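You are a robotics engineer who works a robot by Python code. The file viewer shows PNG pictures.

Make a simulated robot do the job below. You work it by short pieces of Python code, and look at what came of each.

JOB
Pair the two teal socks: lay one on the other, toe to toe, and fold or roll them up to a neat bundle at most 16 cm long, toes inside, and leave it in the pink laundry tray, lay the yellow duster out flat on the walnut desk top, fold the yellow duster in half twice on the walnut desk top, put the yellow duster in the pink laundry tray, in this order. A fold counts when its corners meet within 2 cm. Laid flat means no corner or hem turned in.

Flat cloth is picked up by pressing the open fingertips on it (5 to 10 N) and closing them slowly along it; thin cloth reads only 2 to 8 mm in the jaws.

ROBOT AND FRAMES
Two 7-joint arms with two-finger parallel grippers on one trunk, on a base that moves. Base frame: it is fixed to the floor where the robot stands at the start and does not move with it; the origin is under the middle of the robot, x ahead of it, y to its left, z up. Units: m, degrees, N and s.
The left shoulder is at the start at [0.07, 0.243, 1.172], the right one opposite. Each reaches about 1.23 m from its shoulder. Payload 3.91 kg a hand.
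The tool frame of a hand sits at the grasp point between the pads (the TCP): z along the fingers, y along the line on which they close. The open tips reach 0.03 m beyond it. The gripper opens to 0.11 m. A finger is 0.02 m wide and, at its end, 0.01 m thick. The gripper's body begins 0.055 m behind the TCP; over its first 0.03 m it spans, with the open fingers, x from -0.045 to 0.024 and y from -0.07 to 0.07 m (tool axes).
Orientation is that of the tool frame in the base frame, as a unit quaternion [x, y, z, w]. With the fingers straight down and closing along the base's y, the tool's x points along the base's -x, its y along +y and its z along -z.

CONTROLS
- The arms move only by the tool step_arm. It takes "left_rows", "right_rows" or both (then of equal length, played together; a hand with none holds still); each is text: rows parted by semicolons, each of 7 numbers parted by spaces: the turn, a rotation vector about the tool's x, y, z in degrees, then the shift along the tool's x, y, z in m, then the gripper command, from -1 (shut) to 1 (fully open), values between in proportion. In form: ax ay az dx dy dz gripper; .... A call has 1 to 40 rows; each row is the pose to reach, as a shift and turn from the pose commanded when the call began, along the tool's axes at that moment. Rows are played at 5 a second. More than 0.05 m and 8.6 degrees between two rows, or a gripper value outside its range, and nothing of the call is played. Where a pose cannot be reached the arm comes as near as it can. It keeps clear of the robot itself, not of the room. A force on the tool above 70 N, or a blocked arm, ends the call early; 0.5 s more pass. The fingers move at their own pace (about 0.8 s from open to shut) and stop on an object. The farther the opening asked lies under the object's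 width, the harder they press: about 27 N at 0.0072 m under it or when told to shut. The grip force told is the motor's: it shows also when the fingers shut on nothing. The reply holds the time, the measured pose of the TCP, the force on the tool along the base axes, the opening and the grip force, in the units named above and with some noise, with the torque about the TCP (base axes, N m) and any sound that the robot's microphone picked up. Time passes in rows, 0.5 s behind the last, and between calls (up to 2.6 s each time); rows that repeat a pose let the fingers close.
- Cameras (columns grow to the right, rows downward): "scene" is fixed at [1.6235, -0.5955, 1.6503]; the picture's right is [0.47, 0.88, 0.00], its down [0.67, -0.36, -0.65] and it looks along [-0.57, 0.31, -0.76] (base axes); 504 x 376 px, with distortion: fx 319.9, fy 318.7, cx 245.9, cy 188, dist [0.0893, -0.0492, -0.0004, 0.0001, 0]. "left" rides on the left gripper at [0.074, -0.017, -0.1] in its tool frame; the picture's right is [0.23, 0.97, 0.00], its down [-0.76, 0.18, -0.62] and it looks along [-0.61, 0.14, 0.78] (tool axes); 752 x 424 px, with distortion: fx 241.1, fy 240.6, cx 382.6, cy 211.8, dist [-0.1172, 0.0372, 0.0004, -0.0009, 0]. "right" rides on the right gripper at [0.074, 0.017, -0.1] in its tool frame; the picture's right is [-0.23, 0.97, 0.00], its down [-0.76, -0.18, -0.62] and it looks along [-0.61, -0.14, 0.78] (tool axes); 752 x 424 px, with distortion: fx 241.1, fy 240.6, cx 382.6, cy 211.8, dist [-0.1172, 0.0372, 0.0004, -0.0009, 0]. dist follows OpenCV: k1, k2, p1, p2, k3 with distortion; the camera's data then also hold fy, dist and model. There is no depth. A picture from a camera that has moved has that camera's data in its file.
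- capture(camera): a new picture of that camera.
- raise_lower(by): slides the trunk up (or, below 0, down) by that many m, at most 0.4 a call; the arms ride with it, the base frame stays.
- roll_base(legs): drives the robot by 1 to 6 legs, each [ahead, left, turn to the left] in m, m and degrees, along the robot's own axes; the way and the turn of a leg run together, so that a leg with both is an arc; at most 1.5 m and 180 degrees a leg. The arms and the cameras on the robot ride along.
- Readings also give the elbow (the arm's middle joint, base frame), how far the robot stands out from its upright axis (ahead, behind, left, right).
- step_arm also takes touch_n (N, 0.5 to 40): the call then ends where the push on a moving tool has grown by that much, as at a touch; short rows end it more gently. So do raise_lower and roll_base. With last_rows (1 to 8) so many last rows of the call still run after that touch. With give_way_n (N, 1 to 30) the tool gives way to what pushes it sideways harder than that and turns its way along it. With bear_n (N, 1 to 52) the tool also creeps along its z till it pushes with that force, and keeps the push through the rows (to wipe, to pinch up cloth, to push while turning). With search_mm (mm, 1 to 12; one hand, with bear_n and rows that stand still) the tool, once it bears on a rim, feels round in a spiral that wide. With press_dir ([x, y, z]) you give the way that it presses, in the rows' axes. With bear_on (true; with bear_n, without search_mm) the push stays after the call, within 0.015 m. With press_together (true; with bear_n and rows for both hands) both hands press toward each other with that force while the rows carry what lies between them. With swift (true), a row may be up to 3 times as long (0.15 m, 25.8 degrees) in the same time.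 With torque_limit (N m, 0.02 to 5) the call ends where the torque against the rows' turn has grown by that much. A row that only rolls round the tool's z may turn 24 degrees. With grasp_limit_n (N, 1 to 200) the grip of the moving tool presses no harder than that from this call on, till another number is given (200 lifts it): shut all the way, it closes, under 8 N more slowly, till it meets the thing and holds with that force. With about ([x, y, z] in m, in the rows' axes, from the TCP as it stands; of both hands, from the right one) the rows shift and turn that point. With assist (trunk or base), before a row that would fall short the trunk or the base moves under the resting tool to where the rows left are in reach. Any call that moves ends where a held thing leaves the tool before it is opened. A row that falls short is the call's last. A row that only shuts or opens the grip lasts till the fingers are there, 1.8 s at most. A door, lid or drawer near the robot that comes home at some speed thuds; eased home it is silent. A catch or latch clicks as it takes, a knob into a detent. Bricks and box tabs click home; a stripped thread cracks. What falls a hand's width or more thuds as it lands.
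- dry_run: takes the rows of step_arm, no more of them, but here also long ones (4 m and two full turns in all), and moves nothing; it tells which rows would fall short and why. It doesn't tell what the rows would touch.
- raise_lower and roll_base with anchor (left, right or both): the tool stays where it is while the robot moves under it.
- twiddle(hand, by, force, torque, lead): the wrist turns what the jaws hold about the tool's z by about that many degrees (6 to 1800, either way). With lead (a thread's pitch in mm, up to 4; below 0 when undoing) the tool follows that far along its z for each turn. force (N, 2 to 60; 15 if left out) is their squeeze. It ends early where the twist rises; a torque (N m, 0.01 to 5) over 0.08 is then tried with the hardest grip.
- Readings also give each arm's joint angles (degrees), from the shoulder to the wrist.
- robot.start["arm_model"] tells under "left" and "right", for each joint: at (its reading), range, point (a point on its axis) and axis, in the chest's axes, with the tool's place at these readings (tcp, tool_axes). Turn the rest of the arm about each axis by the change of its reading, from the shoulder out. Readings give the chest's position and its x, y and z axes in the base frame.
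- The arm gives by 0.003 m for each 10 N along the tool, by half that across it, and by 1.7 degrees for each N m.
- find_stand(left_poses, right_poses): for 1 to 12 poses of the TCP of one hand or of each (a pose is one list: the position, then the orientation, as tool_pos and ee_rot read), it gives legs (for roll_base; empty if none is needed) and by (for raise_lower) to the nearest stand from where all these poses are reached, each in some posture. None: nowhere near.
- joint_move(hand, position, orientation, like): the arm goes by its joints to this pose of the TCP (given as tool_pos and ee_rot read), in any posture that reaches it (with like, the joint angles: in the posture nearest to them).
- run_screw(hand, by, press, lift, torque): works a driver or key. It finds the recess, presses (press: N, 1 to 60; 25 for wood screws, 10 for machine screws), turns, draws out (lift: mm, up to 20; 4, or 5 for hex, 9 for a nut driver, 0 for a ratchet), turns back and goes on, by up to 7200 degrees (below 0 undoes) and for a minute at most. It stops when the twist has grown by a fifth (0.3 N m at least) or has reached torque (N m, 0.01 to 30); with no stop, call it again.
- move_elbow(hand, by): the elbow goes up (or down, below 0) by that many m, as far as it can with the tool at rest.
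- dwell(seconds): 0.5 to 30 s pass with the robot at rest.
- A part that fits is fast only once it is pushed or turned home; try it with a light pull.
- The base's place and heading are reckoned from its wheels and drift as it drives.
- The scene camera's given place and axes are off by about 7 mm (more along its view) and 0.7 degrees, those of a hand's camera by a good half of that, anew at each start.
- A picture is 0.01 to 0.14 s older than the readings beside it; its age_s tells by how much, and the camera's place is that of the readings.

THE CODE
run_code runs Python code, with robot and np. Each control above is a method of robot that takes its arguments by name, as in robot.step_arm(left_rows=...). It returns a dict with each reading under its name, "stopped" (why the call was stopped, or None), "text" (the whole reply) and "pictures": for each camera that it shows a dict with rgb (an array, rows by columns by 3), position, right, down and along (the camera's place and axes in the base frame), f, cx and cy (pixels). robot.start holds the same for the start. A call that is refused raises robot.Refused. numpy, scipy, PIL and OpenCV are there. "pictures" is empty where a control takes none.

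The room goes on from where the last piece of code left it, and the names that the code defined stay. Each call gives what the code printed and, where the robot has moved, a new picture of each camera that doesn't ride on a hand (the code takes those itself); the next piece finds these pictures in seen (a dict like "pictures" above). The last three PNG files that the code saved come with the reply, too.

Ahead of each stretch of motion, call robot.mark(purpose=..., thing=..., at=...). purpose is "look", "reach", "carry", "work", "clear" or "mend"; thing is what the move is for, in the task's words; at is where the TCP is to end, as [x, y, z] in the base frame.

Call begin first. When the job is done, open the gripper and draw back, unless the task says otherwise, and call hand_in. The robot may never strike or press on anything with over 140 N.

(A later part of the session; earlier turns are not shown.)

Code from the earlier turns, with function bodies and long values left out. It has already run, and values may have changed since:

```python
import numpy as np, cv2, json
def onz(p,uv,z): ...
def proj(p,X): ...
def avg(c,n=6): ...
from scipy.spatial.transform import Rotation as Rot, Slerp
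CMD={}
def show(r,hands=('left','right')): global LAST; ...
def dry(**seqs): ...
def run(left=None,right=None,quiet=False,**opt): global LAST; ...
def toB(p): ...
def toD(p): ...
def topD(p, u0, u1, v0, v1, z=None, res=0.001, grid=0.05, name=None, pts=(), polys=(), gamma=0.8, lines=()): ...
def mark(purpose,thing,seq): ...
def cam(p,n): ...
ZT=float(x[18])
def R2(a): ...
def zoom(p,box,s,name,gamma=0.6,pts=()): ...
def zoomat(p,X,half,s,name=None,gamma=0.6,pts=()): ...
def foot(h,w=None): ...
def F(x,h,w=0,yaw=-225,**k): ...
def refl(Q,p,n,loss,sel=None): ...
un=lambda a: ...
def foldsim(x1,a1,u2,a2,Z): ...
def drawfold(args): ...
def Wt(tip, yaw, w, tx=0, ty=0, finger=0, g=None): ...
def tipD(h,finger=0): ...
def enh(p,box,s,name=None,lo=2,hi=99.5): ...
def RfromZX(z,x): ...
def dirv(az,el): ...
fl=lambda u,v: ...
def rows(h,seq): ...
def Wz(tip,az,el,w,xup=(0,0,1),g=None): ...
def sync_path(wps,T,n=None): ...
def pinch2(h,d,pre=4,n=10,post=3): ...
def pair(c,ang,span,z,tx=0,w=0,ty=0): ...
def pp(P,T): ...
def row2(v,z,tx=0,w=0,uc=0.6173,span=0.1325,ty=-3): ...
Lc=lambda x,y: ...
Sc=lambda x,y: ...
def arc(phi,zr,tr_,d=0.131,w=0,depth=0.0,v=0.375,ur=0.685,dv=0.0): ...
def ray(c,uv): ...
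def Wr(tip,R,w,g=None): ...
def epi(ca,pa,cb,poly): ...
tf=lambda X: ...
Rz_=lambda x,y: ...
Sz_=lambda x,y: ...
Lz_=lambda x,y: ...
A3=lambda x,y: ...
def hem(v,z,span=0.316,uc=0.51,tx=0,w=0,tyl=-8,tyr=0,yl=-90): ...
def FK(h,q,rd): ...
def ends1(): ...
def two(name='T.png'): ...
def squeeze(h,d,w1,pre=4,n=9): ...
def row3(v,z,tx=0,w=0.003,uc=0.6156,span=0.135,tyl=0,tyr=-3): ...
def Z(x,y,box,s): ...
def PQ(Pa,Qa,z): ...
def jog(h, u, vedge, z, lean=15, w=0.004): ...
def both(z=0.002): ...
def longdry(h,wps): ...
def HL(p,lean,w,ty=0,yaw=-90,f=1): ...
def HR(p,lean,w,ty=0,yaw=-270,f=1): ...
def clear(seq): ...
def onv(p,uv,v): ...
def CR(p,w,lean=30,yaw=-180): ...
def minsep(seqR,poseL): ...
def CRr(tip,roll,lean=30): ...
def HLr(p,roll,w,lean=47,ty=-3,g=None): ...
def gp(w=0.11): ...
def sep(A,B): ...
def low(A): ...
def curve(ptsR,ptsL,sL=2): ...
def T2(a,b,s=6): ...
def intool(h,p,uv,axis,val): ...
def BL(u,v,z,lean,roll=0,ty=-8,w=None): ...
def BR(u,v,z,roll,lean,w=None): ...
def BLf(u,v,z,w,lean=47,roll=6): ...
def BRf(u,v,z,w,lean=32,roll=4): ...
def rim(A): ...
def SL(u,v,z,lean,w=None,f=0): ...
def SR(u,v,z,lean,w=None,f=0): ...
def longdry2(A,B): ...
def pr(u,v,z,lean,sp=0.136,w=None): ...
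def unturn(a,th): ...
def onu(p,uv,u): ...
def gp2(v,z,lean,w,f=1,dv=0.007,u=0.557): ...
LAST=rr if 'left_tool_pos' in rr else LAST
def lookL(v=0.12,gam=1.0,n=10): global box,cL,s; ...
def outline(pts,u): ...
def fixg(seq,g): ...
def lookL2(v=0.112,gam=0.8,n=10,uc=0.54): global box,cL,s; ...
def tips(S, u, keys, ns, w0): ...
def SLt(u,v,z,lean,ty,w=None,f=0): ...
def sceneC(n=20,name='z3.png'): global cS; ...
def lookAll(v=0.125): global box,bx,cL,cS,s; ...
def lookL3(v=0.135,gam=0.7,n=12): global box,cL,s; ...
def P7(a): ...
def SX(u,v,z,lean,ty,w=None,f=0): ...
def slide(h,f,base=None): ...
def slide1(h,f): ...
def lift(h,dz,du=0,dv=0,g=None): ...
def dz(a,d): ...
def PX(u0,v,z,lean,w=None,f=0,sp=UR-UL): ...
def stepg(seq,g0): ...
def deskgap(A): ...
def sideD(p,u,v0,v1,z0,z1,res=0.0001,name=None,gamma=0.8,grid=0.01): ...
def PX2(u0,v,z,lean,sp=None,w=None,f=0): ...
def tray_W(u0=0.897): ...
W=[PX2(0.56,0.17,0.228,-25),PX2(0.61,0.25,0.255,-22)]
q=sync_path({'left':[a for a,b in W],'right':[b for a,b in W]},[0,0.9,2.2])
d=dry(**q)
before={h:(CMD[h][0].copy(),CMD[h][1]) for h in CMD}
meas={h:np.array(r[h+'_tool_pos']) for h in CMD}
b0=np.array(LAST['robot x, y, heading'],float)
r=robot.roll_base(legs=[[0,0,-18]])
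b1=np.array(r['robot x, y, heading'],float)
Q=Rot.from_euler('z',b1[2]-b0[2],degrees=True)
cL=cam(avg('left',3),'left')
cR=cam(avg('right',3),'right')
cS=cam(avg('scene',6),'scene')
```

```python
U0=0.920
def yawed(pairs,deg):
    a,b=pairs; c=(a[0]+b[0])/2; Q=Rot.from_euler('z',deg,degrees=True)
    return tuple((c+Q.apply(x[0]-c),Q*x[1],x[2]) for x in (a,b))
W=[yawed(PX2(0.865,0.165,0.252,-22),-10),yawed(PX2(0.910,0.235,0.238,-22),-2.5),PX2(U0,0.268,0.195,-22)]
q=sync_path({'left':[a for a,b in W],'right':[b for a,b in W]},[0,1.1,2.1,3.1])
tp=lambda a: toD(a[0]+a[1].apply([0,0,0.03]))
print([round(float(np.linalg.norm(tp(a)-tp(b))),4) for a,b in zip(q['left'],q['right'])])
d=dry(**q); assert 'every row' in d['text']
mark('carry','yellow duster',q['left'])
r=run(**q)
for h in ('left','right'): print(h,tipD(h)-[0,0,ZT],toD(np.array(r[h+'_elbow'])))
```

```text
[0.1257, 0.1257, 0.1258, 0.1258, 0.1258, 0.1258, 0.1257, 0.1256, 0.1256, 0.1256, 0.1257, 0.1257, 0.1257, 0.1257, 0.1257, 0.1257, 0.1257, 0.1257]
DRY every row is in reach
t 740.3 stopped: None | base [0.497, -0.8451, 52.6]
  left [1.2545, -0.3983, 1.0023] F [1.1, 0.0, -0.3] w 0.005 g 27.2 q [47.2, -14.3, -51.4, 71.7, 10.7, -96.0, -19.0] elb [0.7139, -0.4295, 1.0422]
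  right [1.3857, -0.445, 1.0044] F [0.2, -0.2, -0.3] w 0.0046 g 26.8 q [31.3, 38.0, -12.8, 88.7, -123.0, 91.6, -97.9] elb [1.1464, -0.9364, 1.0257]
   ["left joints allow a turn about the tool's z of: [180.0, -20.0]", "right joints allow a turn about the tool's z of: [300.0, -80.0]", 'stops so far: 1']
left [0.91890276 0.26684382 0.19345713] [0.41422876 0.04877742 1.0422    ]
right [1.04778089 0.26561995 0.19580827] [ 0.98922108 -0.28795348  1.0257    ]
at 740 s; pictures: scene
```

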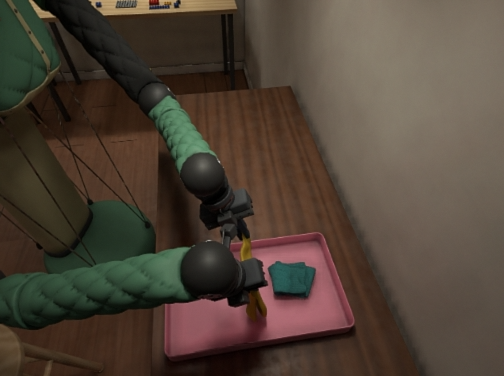

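```python
cL=cam(avg('left',8),'left'); cR=cam(avg('right',8),'right'); cS=cam(avg('scene',10),'scene')
zoom(cL,(200,0,560,300),3,'z1.png',gamma=0.7); zoom(cR,(200,0,560,300),3,'z2.png',gamma=0.6); zoom(cS,(160,170,340,350),5,'z3.png',gamma=0.8);
```

```text
at 741 s; pictures: z1.png, z2.png, z3.png
```

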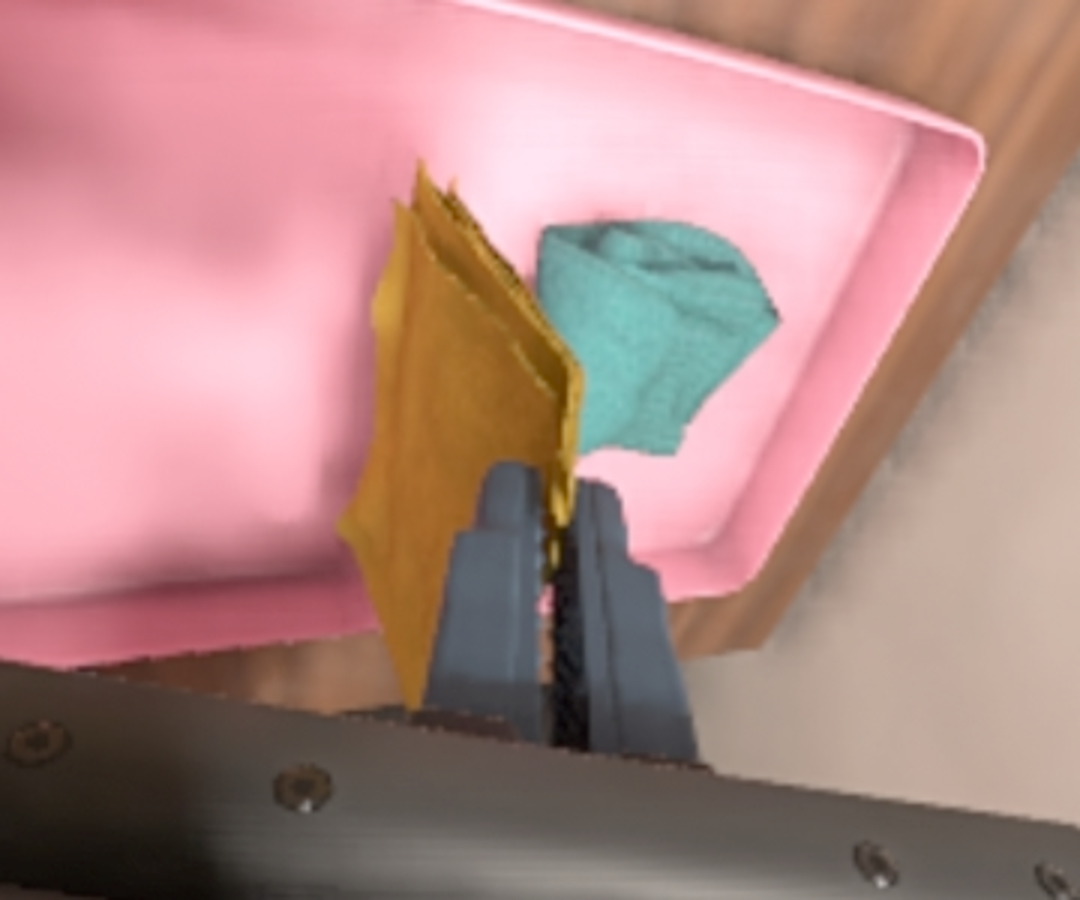

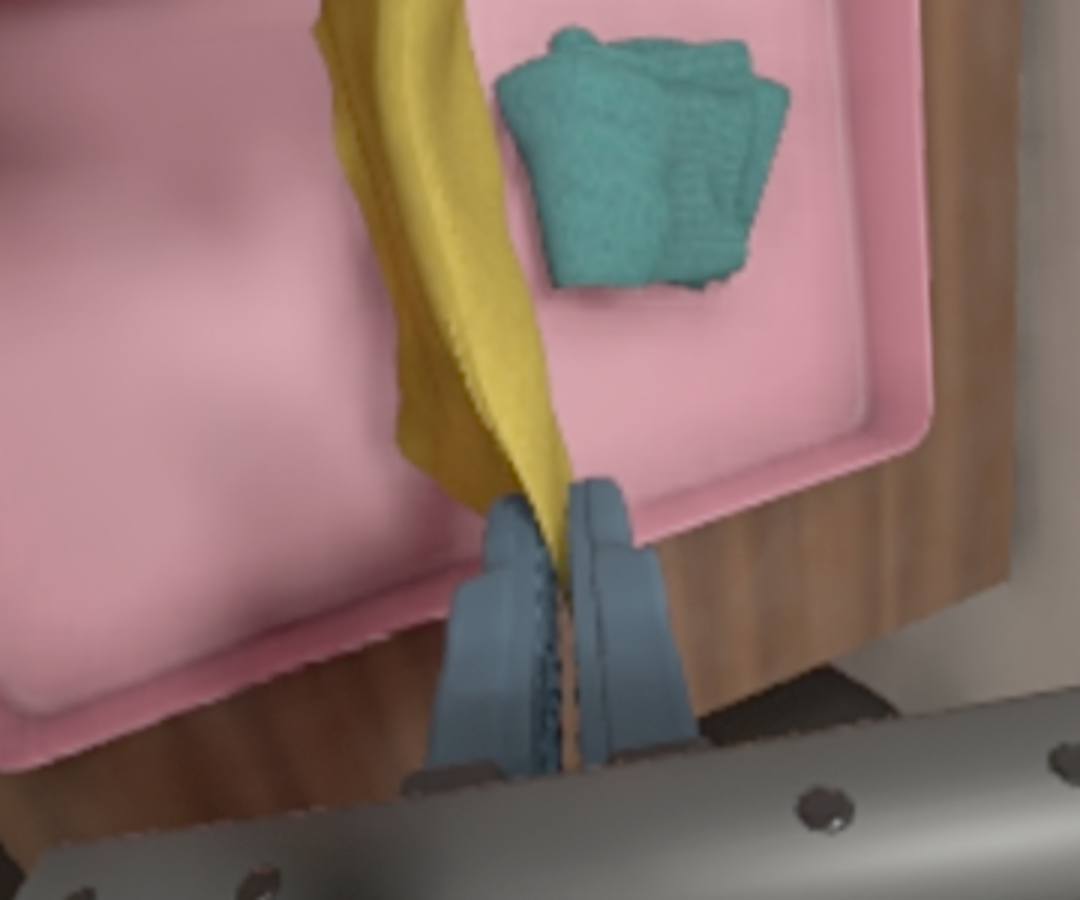

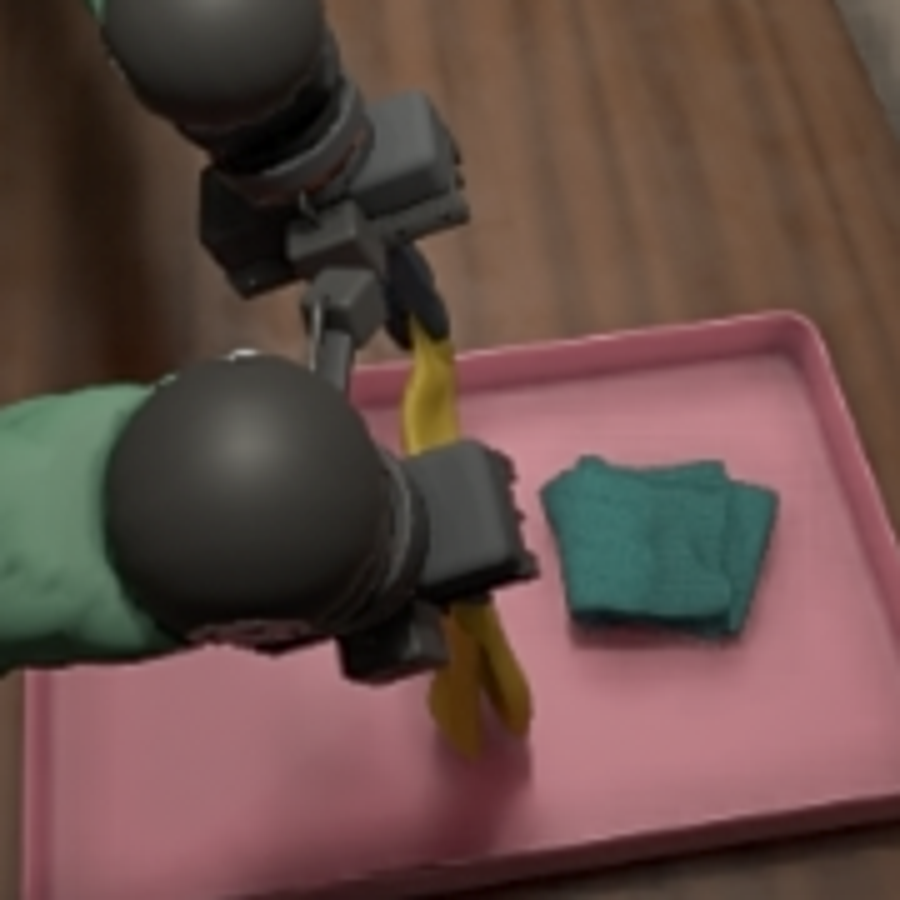

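```python
for nm,px in (('L3',(420,160)),('L4',(395,200)),('L1',(455,180))):
    print(nm,[np.round(onu(cL,np.array([[px[0]/3+200,px[1]/3]]),u)-[0,0,ZT],3).tolist() for u in (0.895,0.903)])
print('bulge',np.round(onu(cL,np.array([[340/3+200,525/3]]),1.05)-[0,0,ZT],3), np.round(onu(cL,np.array([[372/3+200,320/3]]),0.95)-[0,0,ZT],3))
for px in ((475,757),(525,735),(430,700)):
    print('scene',np.round(onu(cS,np.array([[px[0]/5+160,px[1]/5+170]]),1.062)-[0,0,ZT],3))
topD(cL,0.82,1.14,0.02,0.54,z=ZT+0.004,res=0.0006,grid=0.02,name='t2.png',gamma=1.2);
topD(cR,0.82,1.14,0.02,0.54,z=ZT+0.004,res=0.0006,grid=0.02,name='t1.png',gamma=0.8);
```

```text
L3 [[0.895, 0.275, 0.036], [0.903, 0.283, 0.005]]
L4 [[0.895, 0.258, 0.079], [0.903, 0.264, 0.053]]
L1 [[0.895, 0.283, 0.053], [0.903, 0.292, 0.024]]
bulge [1.05  0.255 0.037] [0.95  0.263 0.04 ]
scene [1.062 0.274 0.044]
scene [1.062 0.297 0.066]
scene [1.062 0.25  0.133]
at 741 s; pictures: t2.png, t1.png
```

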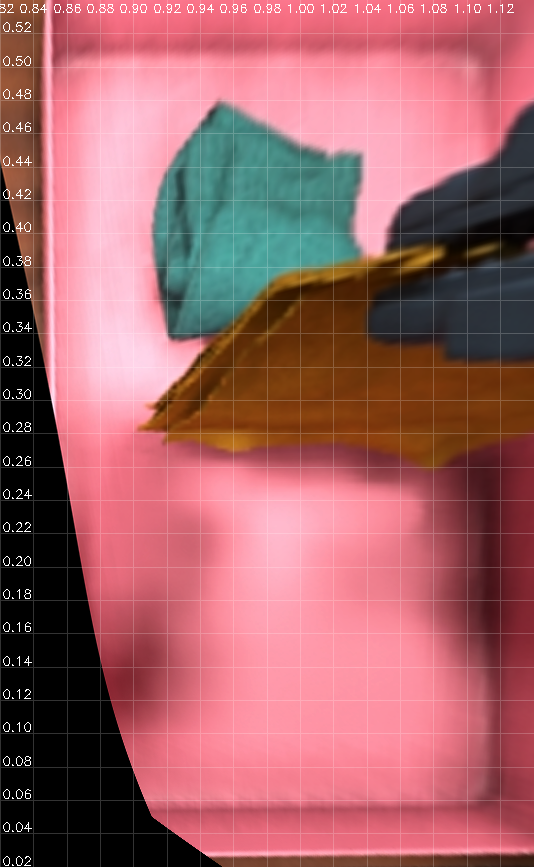

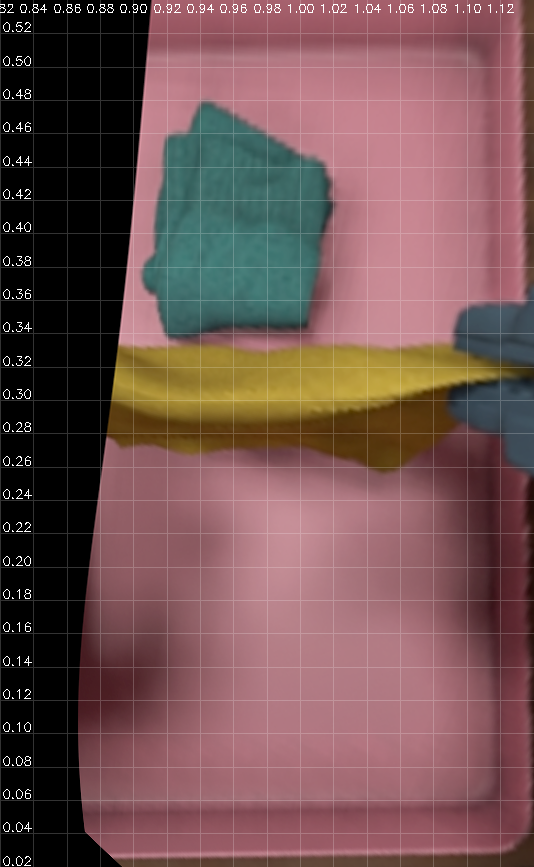

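```python
RIM=np.array([[u,0.053,ZT+0.05] for u in np.arange(0.85,1.12,0.005)]+[[u,v,ZT+0.05] for u in (0.852,1.116) for v in np.arange(0.053,0.51,0.005)])
RIMB=np.array([toB(x) for x in RIM])
def rimgap(A):
    out=[]
    for p,R,g in A:
        w=(g+1)*0.055; X=R.inv().apply(RIMB-p); best=9
        for lo,hi in (([-0.045,-0.07,-0.12],[0.024,0.07,-0.055]),([0.045,-0.045,-0.135],[0.10,0.045,-0.075]),([-0.012,-w/2-0.025,-0.055],[0.012,w/2+0.025,0.012]),([-0.05,-0.05,-0.3],[0.05,0.05,-0.12])):
            best=min(best,np.linalg.norm(np.maximum(np.maximum(np.array(lo)-X,X-np.array(hi)),0),axis=1).min())
        out.append(best)
    return np.round(out,3)
pts=[(0.288,0.176,-22),(0.284,0.160,-22),(0.258,0.147,-22),(0.226,0.124,-23),(0.188,0.089,-25),(0.150,0.052,-27),(0.118,0.021,-28)]
W=[PX2(U0,v,z,l) for v,z,l in pts]
q=sync_path({'left':[a for a,b in W],'right':[b for a,b in W]},[0,0.7,1.2,1.8,2.5,3.4,4.3,5.2])
print(rimgap(q['left']),rimgap(q['right']),len(q['left']))
d=dry(**q)
```

```text
[0.158 0.155 0.15  0.145 0.139 0.133 0.127 0.123 0.12  0.116 0.111 0.105
 0.099 0.093 0.086 0.08  0.074 0.069 0.064 0.06  0.056 0.047 0.039 0.034
 0.03  0.028 0.022 0.019] [0.158 0.155 0.15  0.144 0.139 0.132 0.127 0.123 0.119 0.115 0.11  0.105
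 0.098 0.092 0.086 0.08  0.074 0.069 0.064 0.059 0.05  0.041 0.032 0.027
 0.024 0.021 0.019 0.018] 28
DRY every row is in reach
at 741 s; pictures: scene
```

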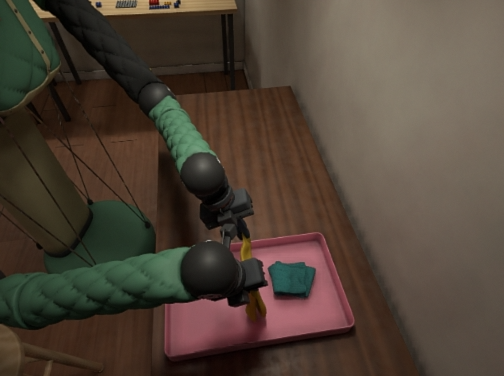

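```python
QS=q
mark('carry','yellow duster',QS['left'])
r=run(**{h:QS[h][:16] for h in QS})
for h in ('left','right'): print(h,tipD(h)-[0,0,ZT],toD(np.array(r[h+'_elbow'])))
cL=cam(avg('left',8),'left'); cR=cam(avg('right',8),'right'); cS=cam(avg('scene',10),'scene')
zoom(cL,(280,40,640,300),3,'z1.png',gamma=0.8); zoom(cR,(280,0,640,300),3,'z2.png',gamma=0.6); zoom(cS,(160,220,330,350),6,'z3.png',gamma=0.8);
```

```text
t 744.6 stopped: None | base [0.497, -0.845, 52.6]
  left [1.2322, -0.4581, 0.9117] F [-1.0, 0.0, 0.7] w 0.005 g 26.6 q [40.3, -13.5, -57.3, 73.2, 6.2, -91.9, -14.5] elb [0.6867, -0.4606, 0.9947]
  right [1.3648, -0.5047, 0.9129] F [0.9, 0.8, -0.6] w 0.0046 g 26.7 q [19.3, 39.8, -8.9, 92.1, -122.2, 83.4, -101.4] elb [1.1098, -1.0118, 0.9896]
   ["left joints allow a turn about the tool's z of: [190.0, -10.0]", "right joints allow a turn about the tool's z of: [300.0, -70.0]", 'stops so far: 1']
left [0.91744889 0.20375459 0.10315069] [0.39875206 0.01046917 0.9947    ]
right [1.04743443 0.20339938 0.10478993] [ 0.97941562 -0.37119153  0.9896    ]
at 745 s; pictures: scene, z1.png, z2.png, z3.png
```

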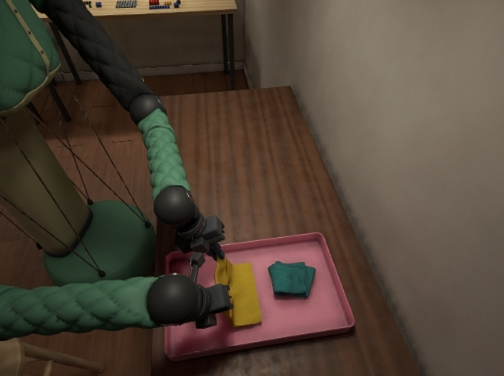

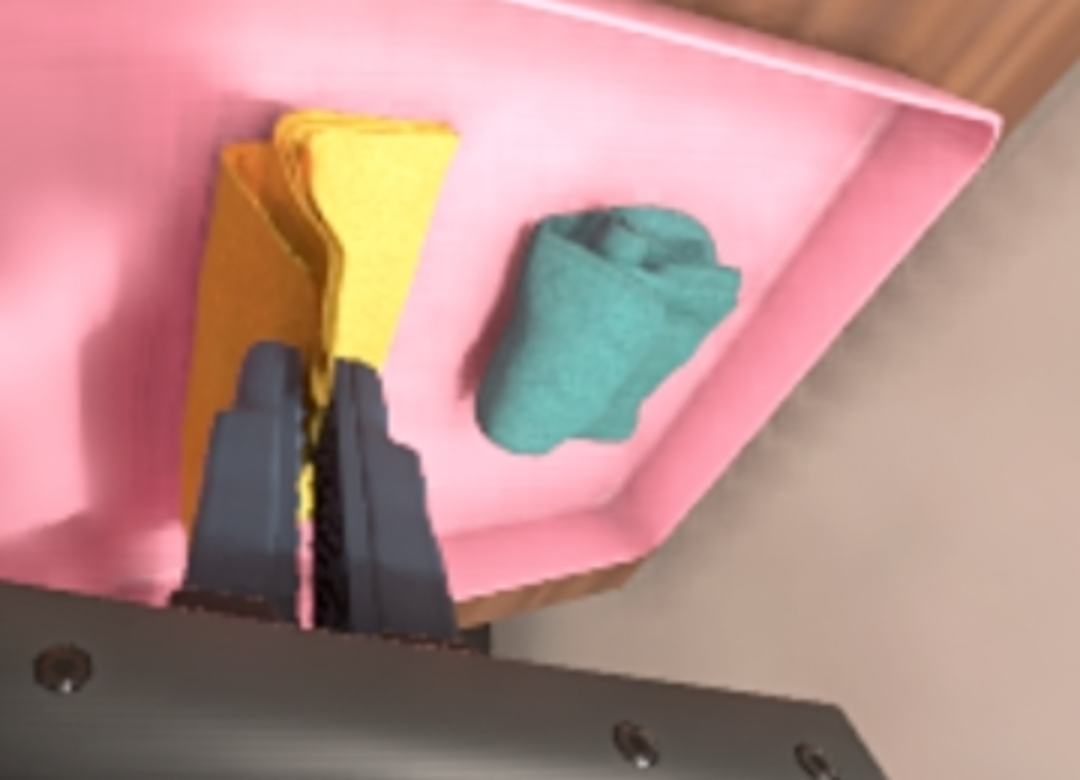

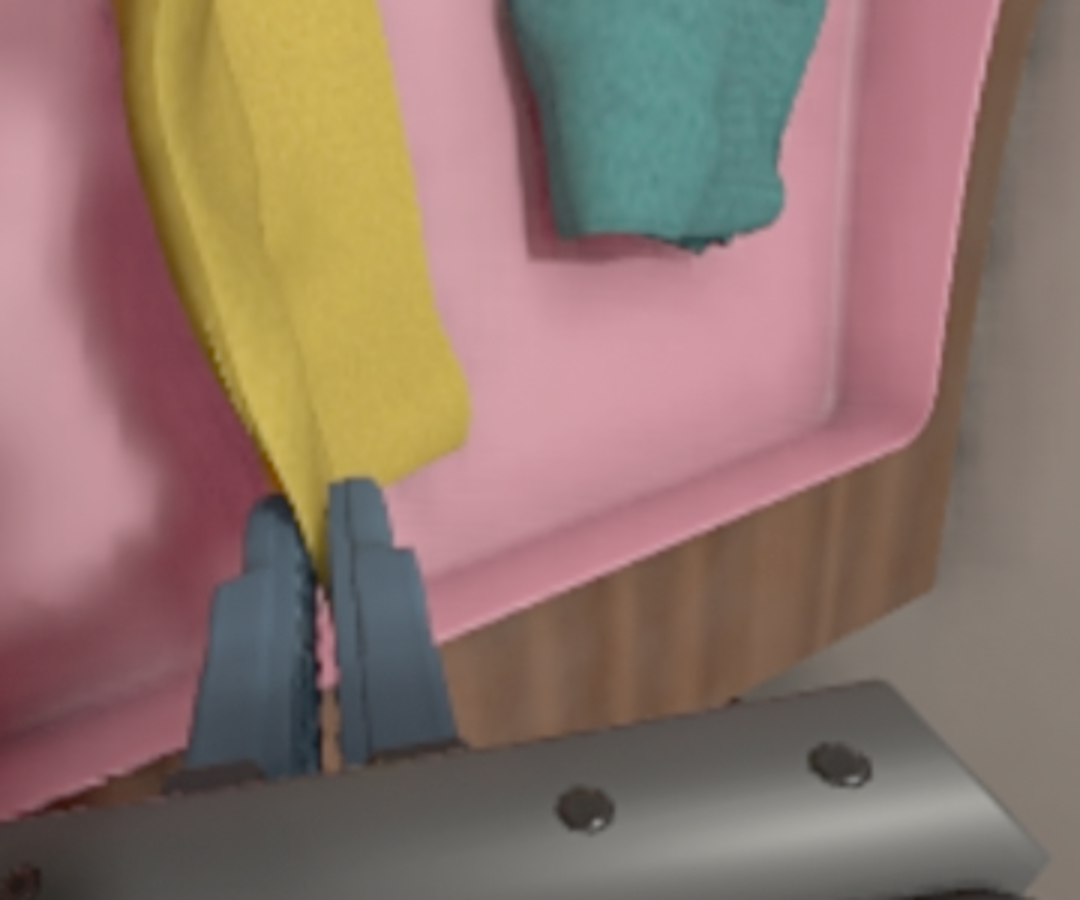

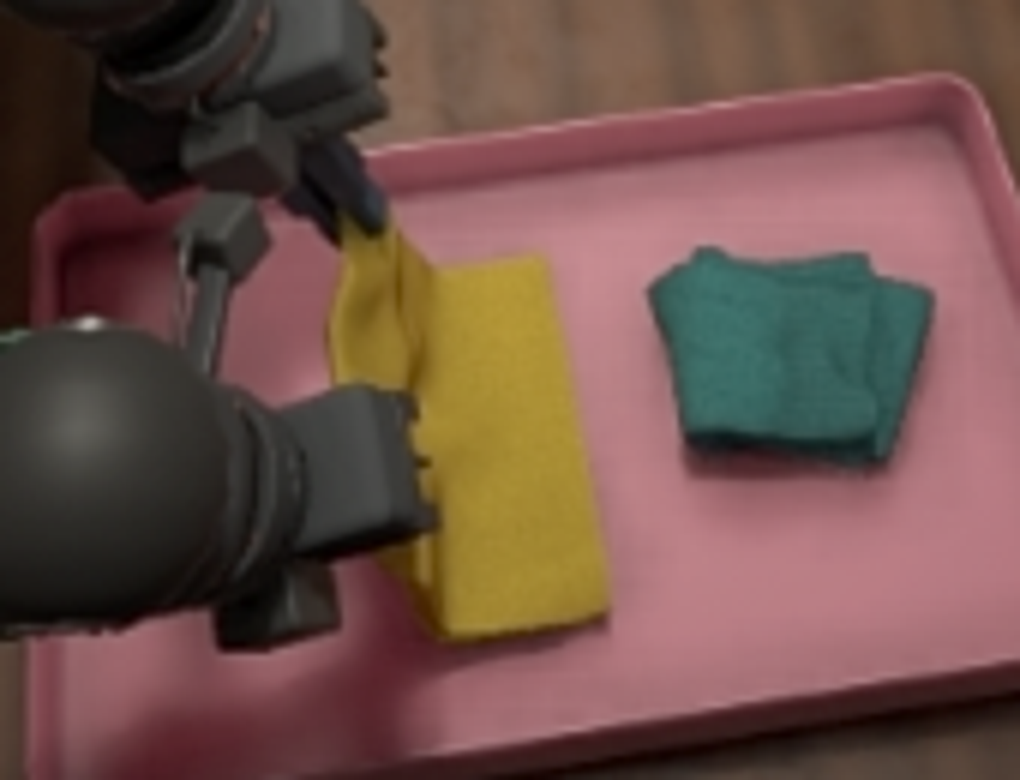

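```python
cL=cam(avg('left',40),'left')
zoom(cL,(340,65,445,185),9,'z1.png',gamma=1.3)
print(np.round(cL['position'],3)-[0,0,ZT])
topD(cL,0.87,0.97,0.17,0.31,z=ZT+0.006,res=0.00015,grid=0.01,name='t1.png',gamma=1.3);
cR=cam(avg('right',30),'right')
topD(cR,0.87,1.10,0.13,0.32,z=ZT+0.006,res=0.00025,grid=0.02,name='t2.png',gamma=0.8);
```

```text
[0.828      0.14       0.20571526]
at 745 s; pictures: z1.png, t1.png, t2.png
```

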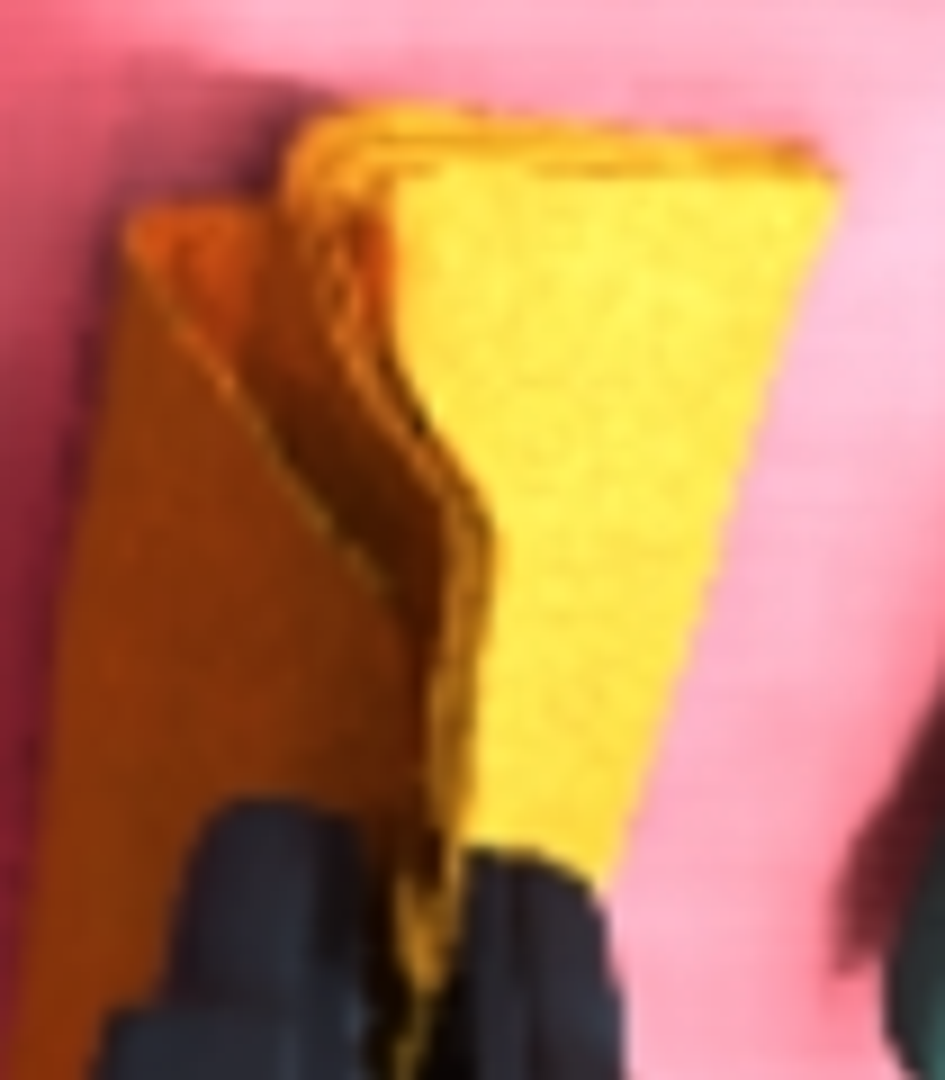

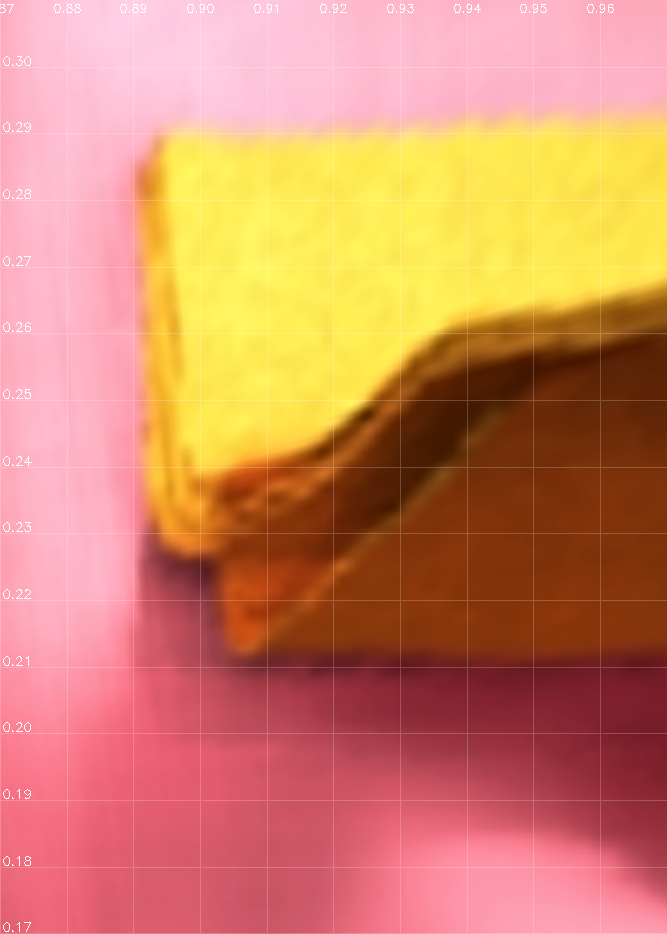

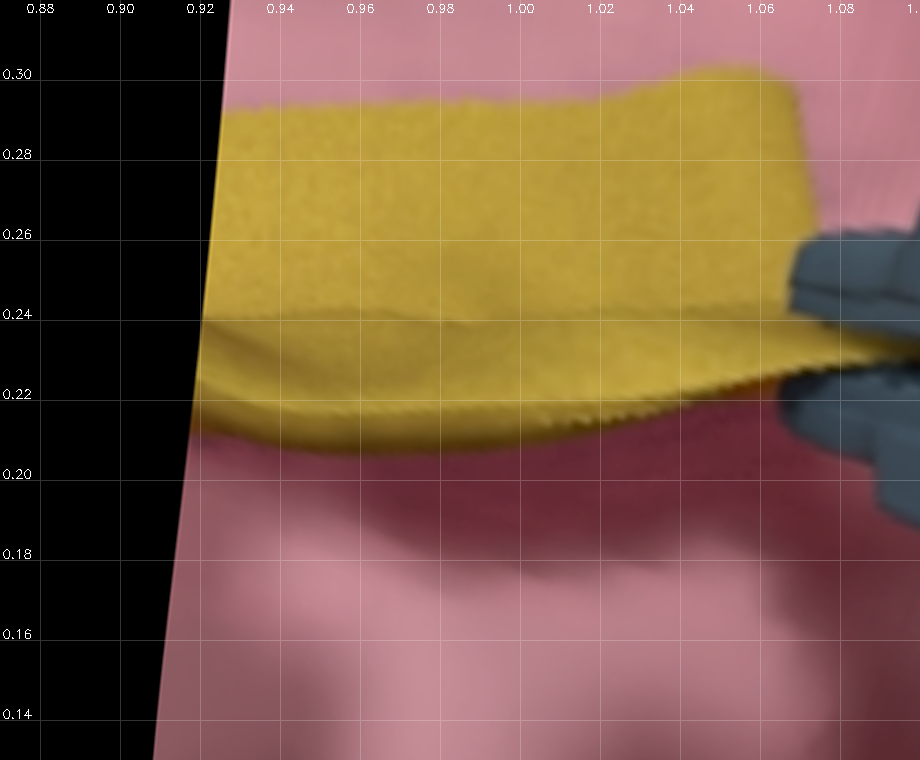

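```python
W=[PX2(U0,0.190,0.112,-25),PX2(U0,0.176,0.113,-27)]
q=sync_path({'left':[a for a,b in W],'right':[b for a,b in W]},[0,0.7,1.5])
r=run(**q)
for h in ('left','right'): print(h,tipD(h)-[0,0,ZT],toD(np.array(r[h+'_elbow'])))
cL=cam(avg('left',30),'left')
zoomat(cL,np.array([[0.905,0.215,ZT+0.035]]),55,8,'z1.png',gamma=1.3)
topD(cL,0.87,0.97,0.16,0.30,z=ZT+0.006,res=0.00015,grid=0.01,name='t1.png',gamma=1.3);
cS=cam(avg('scene',10),'scene'); zoom(cS,(160,220,330,350),6,'z3.png',gamma=0.8);
```

```text
t 747.1 stopped: None | base [0.497, -0.845, 52.6]
  left [1.2226, -0.4879, 0.9203] F [-0.6, -0.4, 0.6] w 0.005 g 27.1 q [39.2, -13.5, -59.9, 76.6, 2.9, -93.7, -12.3] elb [0.6807, -0.4707, 0.9868]
  right [1.3547, -0.5343, 0.9216] F [-0.5, 0.6, 0.3] w 0.0046 g 27.1 q [14.5, 41.2, -5.4, 96.5, -120.9, 81.3, -101.7] elb [1.0968, -1.0448, 0.9853]
   ["left joints allow a turn about the tool's z of: [200.0, 0.0]", "right joints allow a turn about the tool's z of: [310.0, -70.0]", 'stops so far: 1']
left [0.91809057 0.17400646 0.11246133] [ 0.39640213 -0.00104117  0.9868    ]
right [1.04767497 0.17335783 0.11405653] [ 0.97797522 -0.40663056  0.9853    ]
at 747 s; pictures: scene, z1.png, t1.png, z3.png
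```

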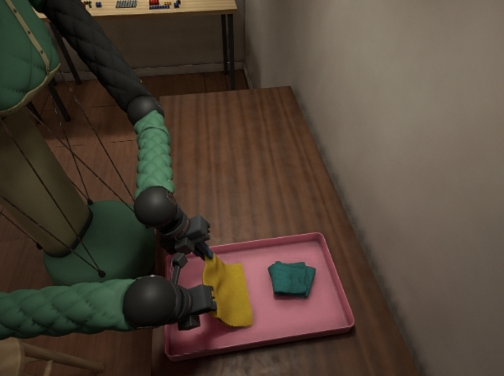

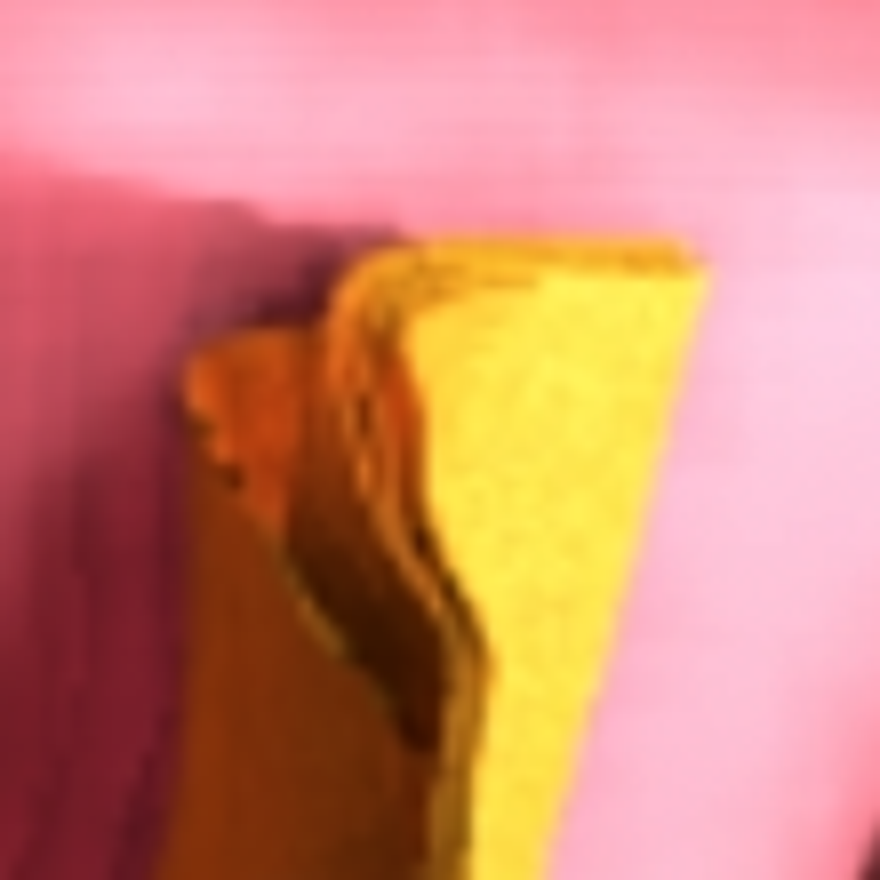

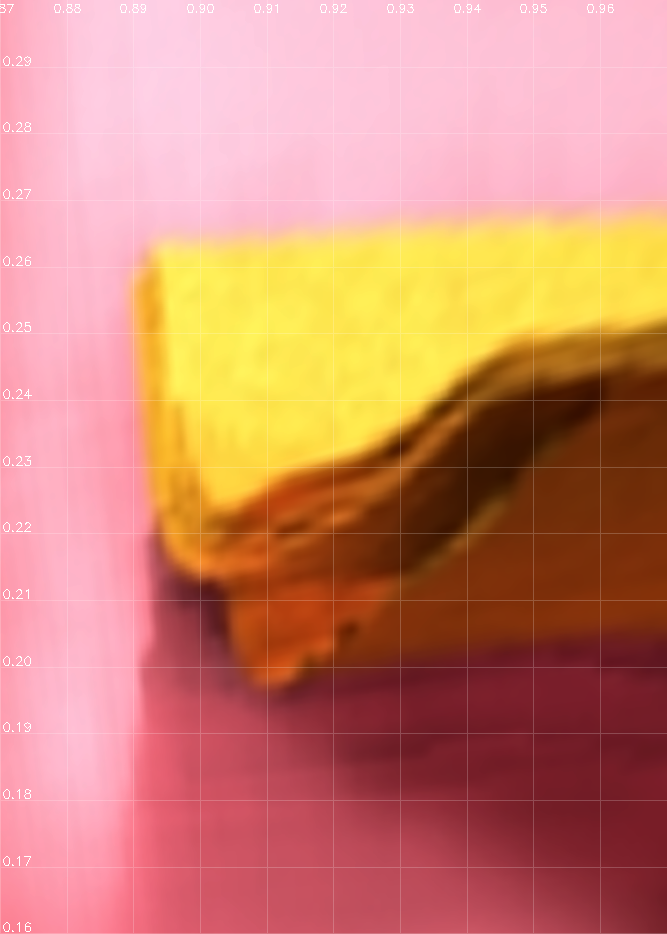

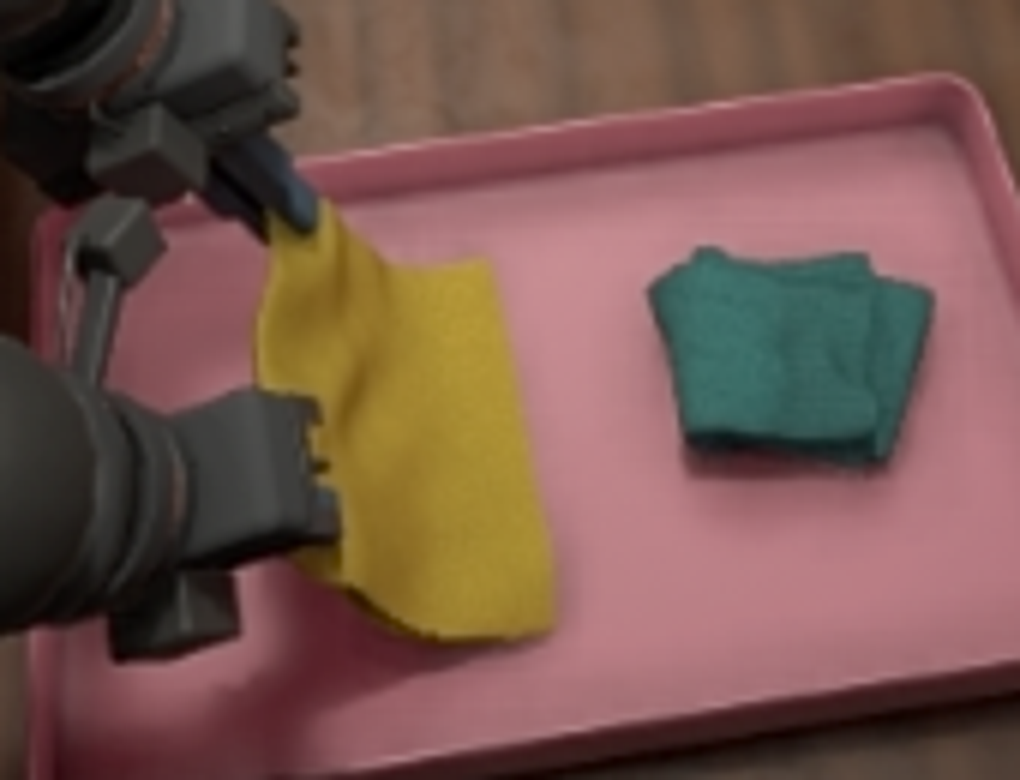

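```python
c=proj(cL,np.array([[0.905,0.215,ZT+0.035]]))[0]; x0,y0=int(c[0]-55),int(c[1]-55)
def rec(pts,u):
    P=np.array([np.ravel(onu(cL,np.array([[x0+q[0]/8-0.5,y0+q[1]/8-0.5]]),u))-[0,0,ZT] for q in pts]); return P
L4=[(425,745),(380,690),(330,635),(285,550),(235,480),(195,415),(188,375),(205,345),(250,330),(320,328)]
L3=[(432,860),(430,740),(440,640),(400,560),(360,490),(335,400),(328,320),(350,270),(400,245),(500,240),(690,243)]
L1=[(470,860),(478,740),(488,660),(462,590),(428,510),(422,420),(405,340),(440,300),(540,280),(705,275)]
for nm,pts,us in (('L4',L4,(0.9015,0.904)),('L3',L3,(0.891,0.893)),('L1',L1,(0.896,0.898))):
    for u in us:
        P=rec(pts,u); print(nm,u,np.round(P[:,1:],3).tolist(),'arc',round(float(np.linalg.norm(np.diff(P,axis=0),axis=1).sum()),4))
```

```text
L4 0.9015 [[0.181, 0.098], [0.181, 0.09], [0.181, 0.081], [0.183, 0.066], [0.183, 0.052], [0.185, 0.038], [0.188, 0.028], [0.193, 0.02], [0.2, 0.015], [0.209, 0.012]] arc 0.0985
L4 0.904 [[0.184, 0.094], [0.184, 0.085], [0.183, 0.076], [0.185, 0.061], [0.186, 0.046], [0.188, 0.032], [0.191, 0.022], [0.196, 0.013], [0.203, 0.008], [0.213, 0.006]] arc 0.1019
L3 0.891 [[0.165, 0.127], [0.171, 0.114], [0.178, 0.1], [0.181, 0.088], [0.183, 0.076], [0.189, 0.058], [0.196, 0.039], [0.205, 0.024], [0.215, 0.015], [0.231, 0.01], [0.262, 0.002]] arc 0.1734
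L3 0.893 [[0.167, 0.124], [0.173, 0.111], [0.181, 0.097], [0.183, 0.084], [0.185, 0.072], [0.191, 0.053], [0.199, 0.034], [0.208, 0.018], [0.219, 0.009], [0.235, 0.003], [0.267, -0.005]] arc 0.179
L1 0.896 [[0.172, 0.12], [0.18, 0.106], [0.187, 0.095], [0.19, 0.083], [0.194, 0.069], [0.203, 0.049], [0.211, 0.029], [0.221, 0.016], [0.239, 0.006], [0.269, -0.002]] arc 0.1679
L1 0.898 [[0.174, 0.118], [0.182, 0.103], [0.189, 0.091], [0.193, 0.079], [0.197, 0.065], [0.206, 0.045], [0.214, 0.024], [0.225, 0.01], [0.243, 0.0], [0.274, -0.009]] arc 0.1729
at 747 s; pictures: none, as the robot has not moved
```

```python
W=[PX2(U0,0.198,0.146,-24),PX2(U0,0.248,0.176,-19),PX2(U0,0.297,0.178,-15)]
q=sync_path({'left':[a for a,b in W],'right':[b for a,b in W]},[0,0.9,1.9,3.2])
d=dry(**q); assert 'every row' in d['text']
mark('mend','yellow duster',q['left'])
r=run(**q)
for h in ('left','right'): print(h,tipD(h)-[0,0,ZT],toD(np.array(r[h+'_elbow'])))
```

```text
DRY every row is in reach
t 751.3 stopped: None | base [0.497, -0.8451, 52.6]
  left [1.2636, -0.3681, 0.9846] F [0.5, 0.5, -0.3] w 0.005 g 27.0 q [48.3, -15.2, -47.1, 65.8, 15.6, -94.5, -22.3] elb [0.7252, -0.4254, 1.0506]
  right [1.3942, -0.4143, 0.9883] F [-0.2, 0.4, 0.0] w 0.0046 g 27.2 q [37.1, 35.9, -17.7, 81.3, -124.3, 95.7, -97.8] elb [1.1572, -0.8899, 1.0407]
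   ["left joints allow a turn about the tool's z of: [170.0, -20.0]", "right joints allow a turn about the tool's z of: [290.0, -80.0]", 'stops so far: 1']
left [0.91774937 0.29489335 0.1746366 ] [0.42355531 0.05636132 1.0506    ]
right [1.04551641 0.29412725 0.17867023] [ 0.98414961 -0.24048591  1.0407    ]
at 751 s; pictures: scene
```

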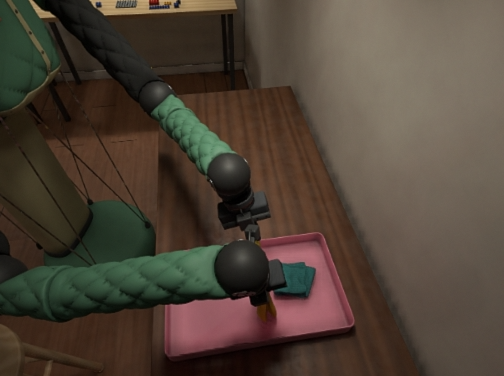

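```python
cL=cam(avg('left',16),'left'); cR=cam(avg('right',16),'right'); cS=cam(avg('scene',16),'scene')
zoom(cL,(290,20,440,220),5,'z1.png',gamma=0.8); zoom(cR,(270,0,470,220),4,'z2.png',gamma=0.6); zoom(cS,(230,220,310,340),8,'z3.png',gamma=0.8);
print(np.round(cL['position'],3)-[0,0,ZT])
```

```text
[0.828      0.249      0.28471526]
at 752 s; pictures: z1.png, z2.png, z3.png
```

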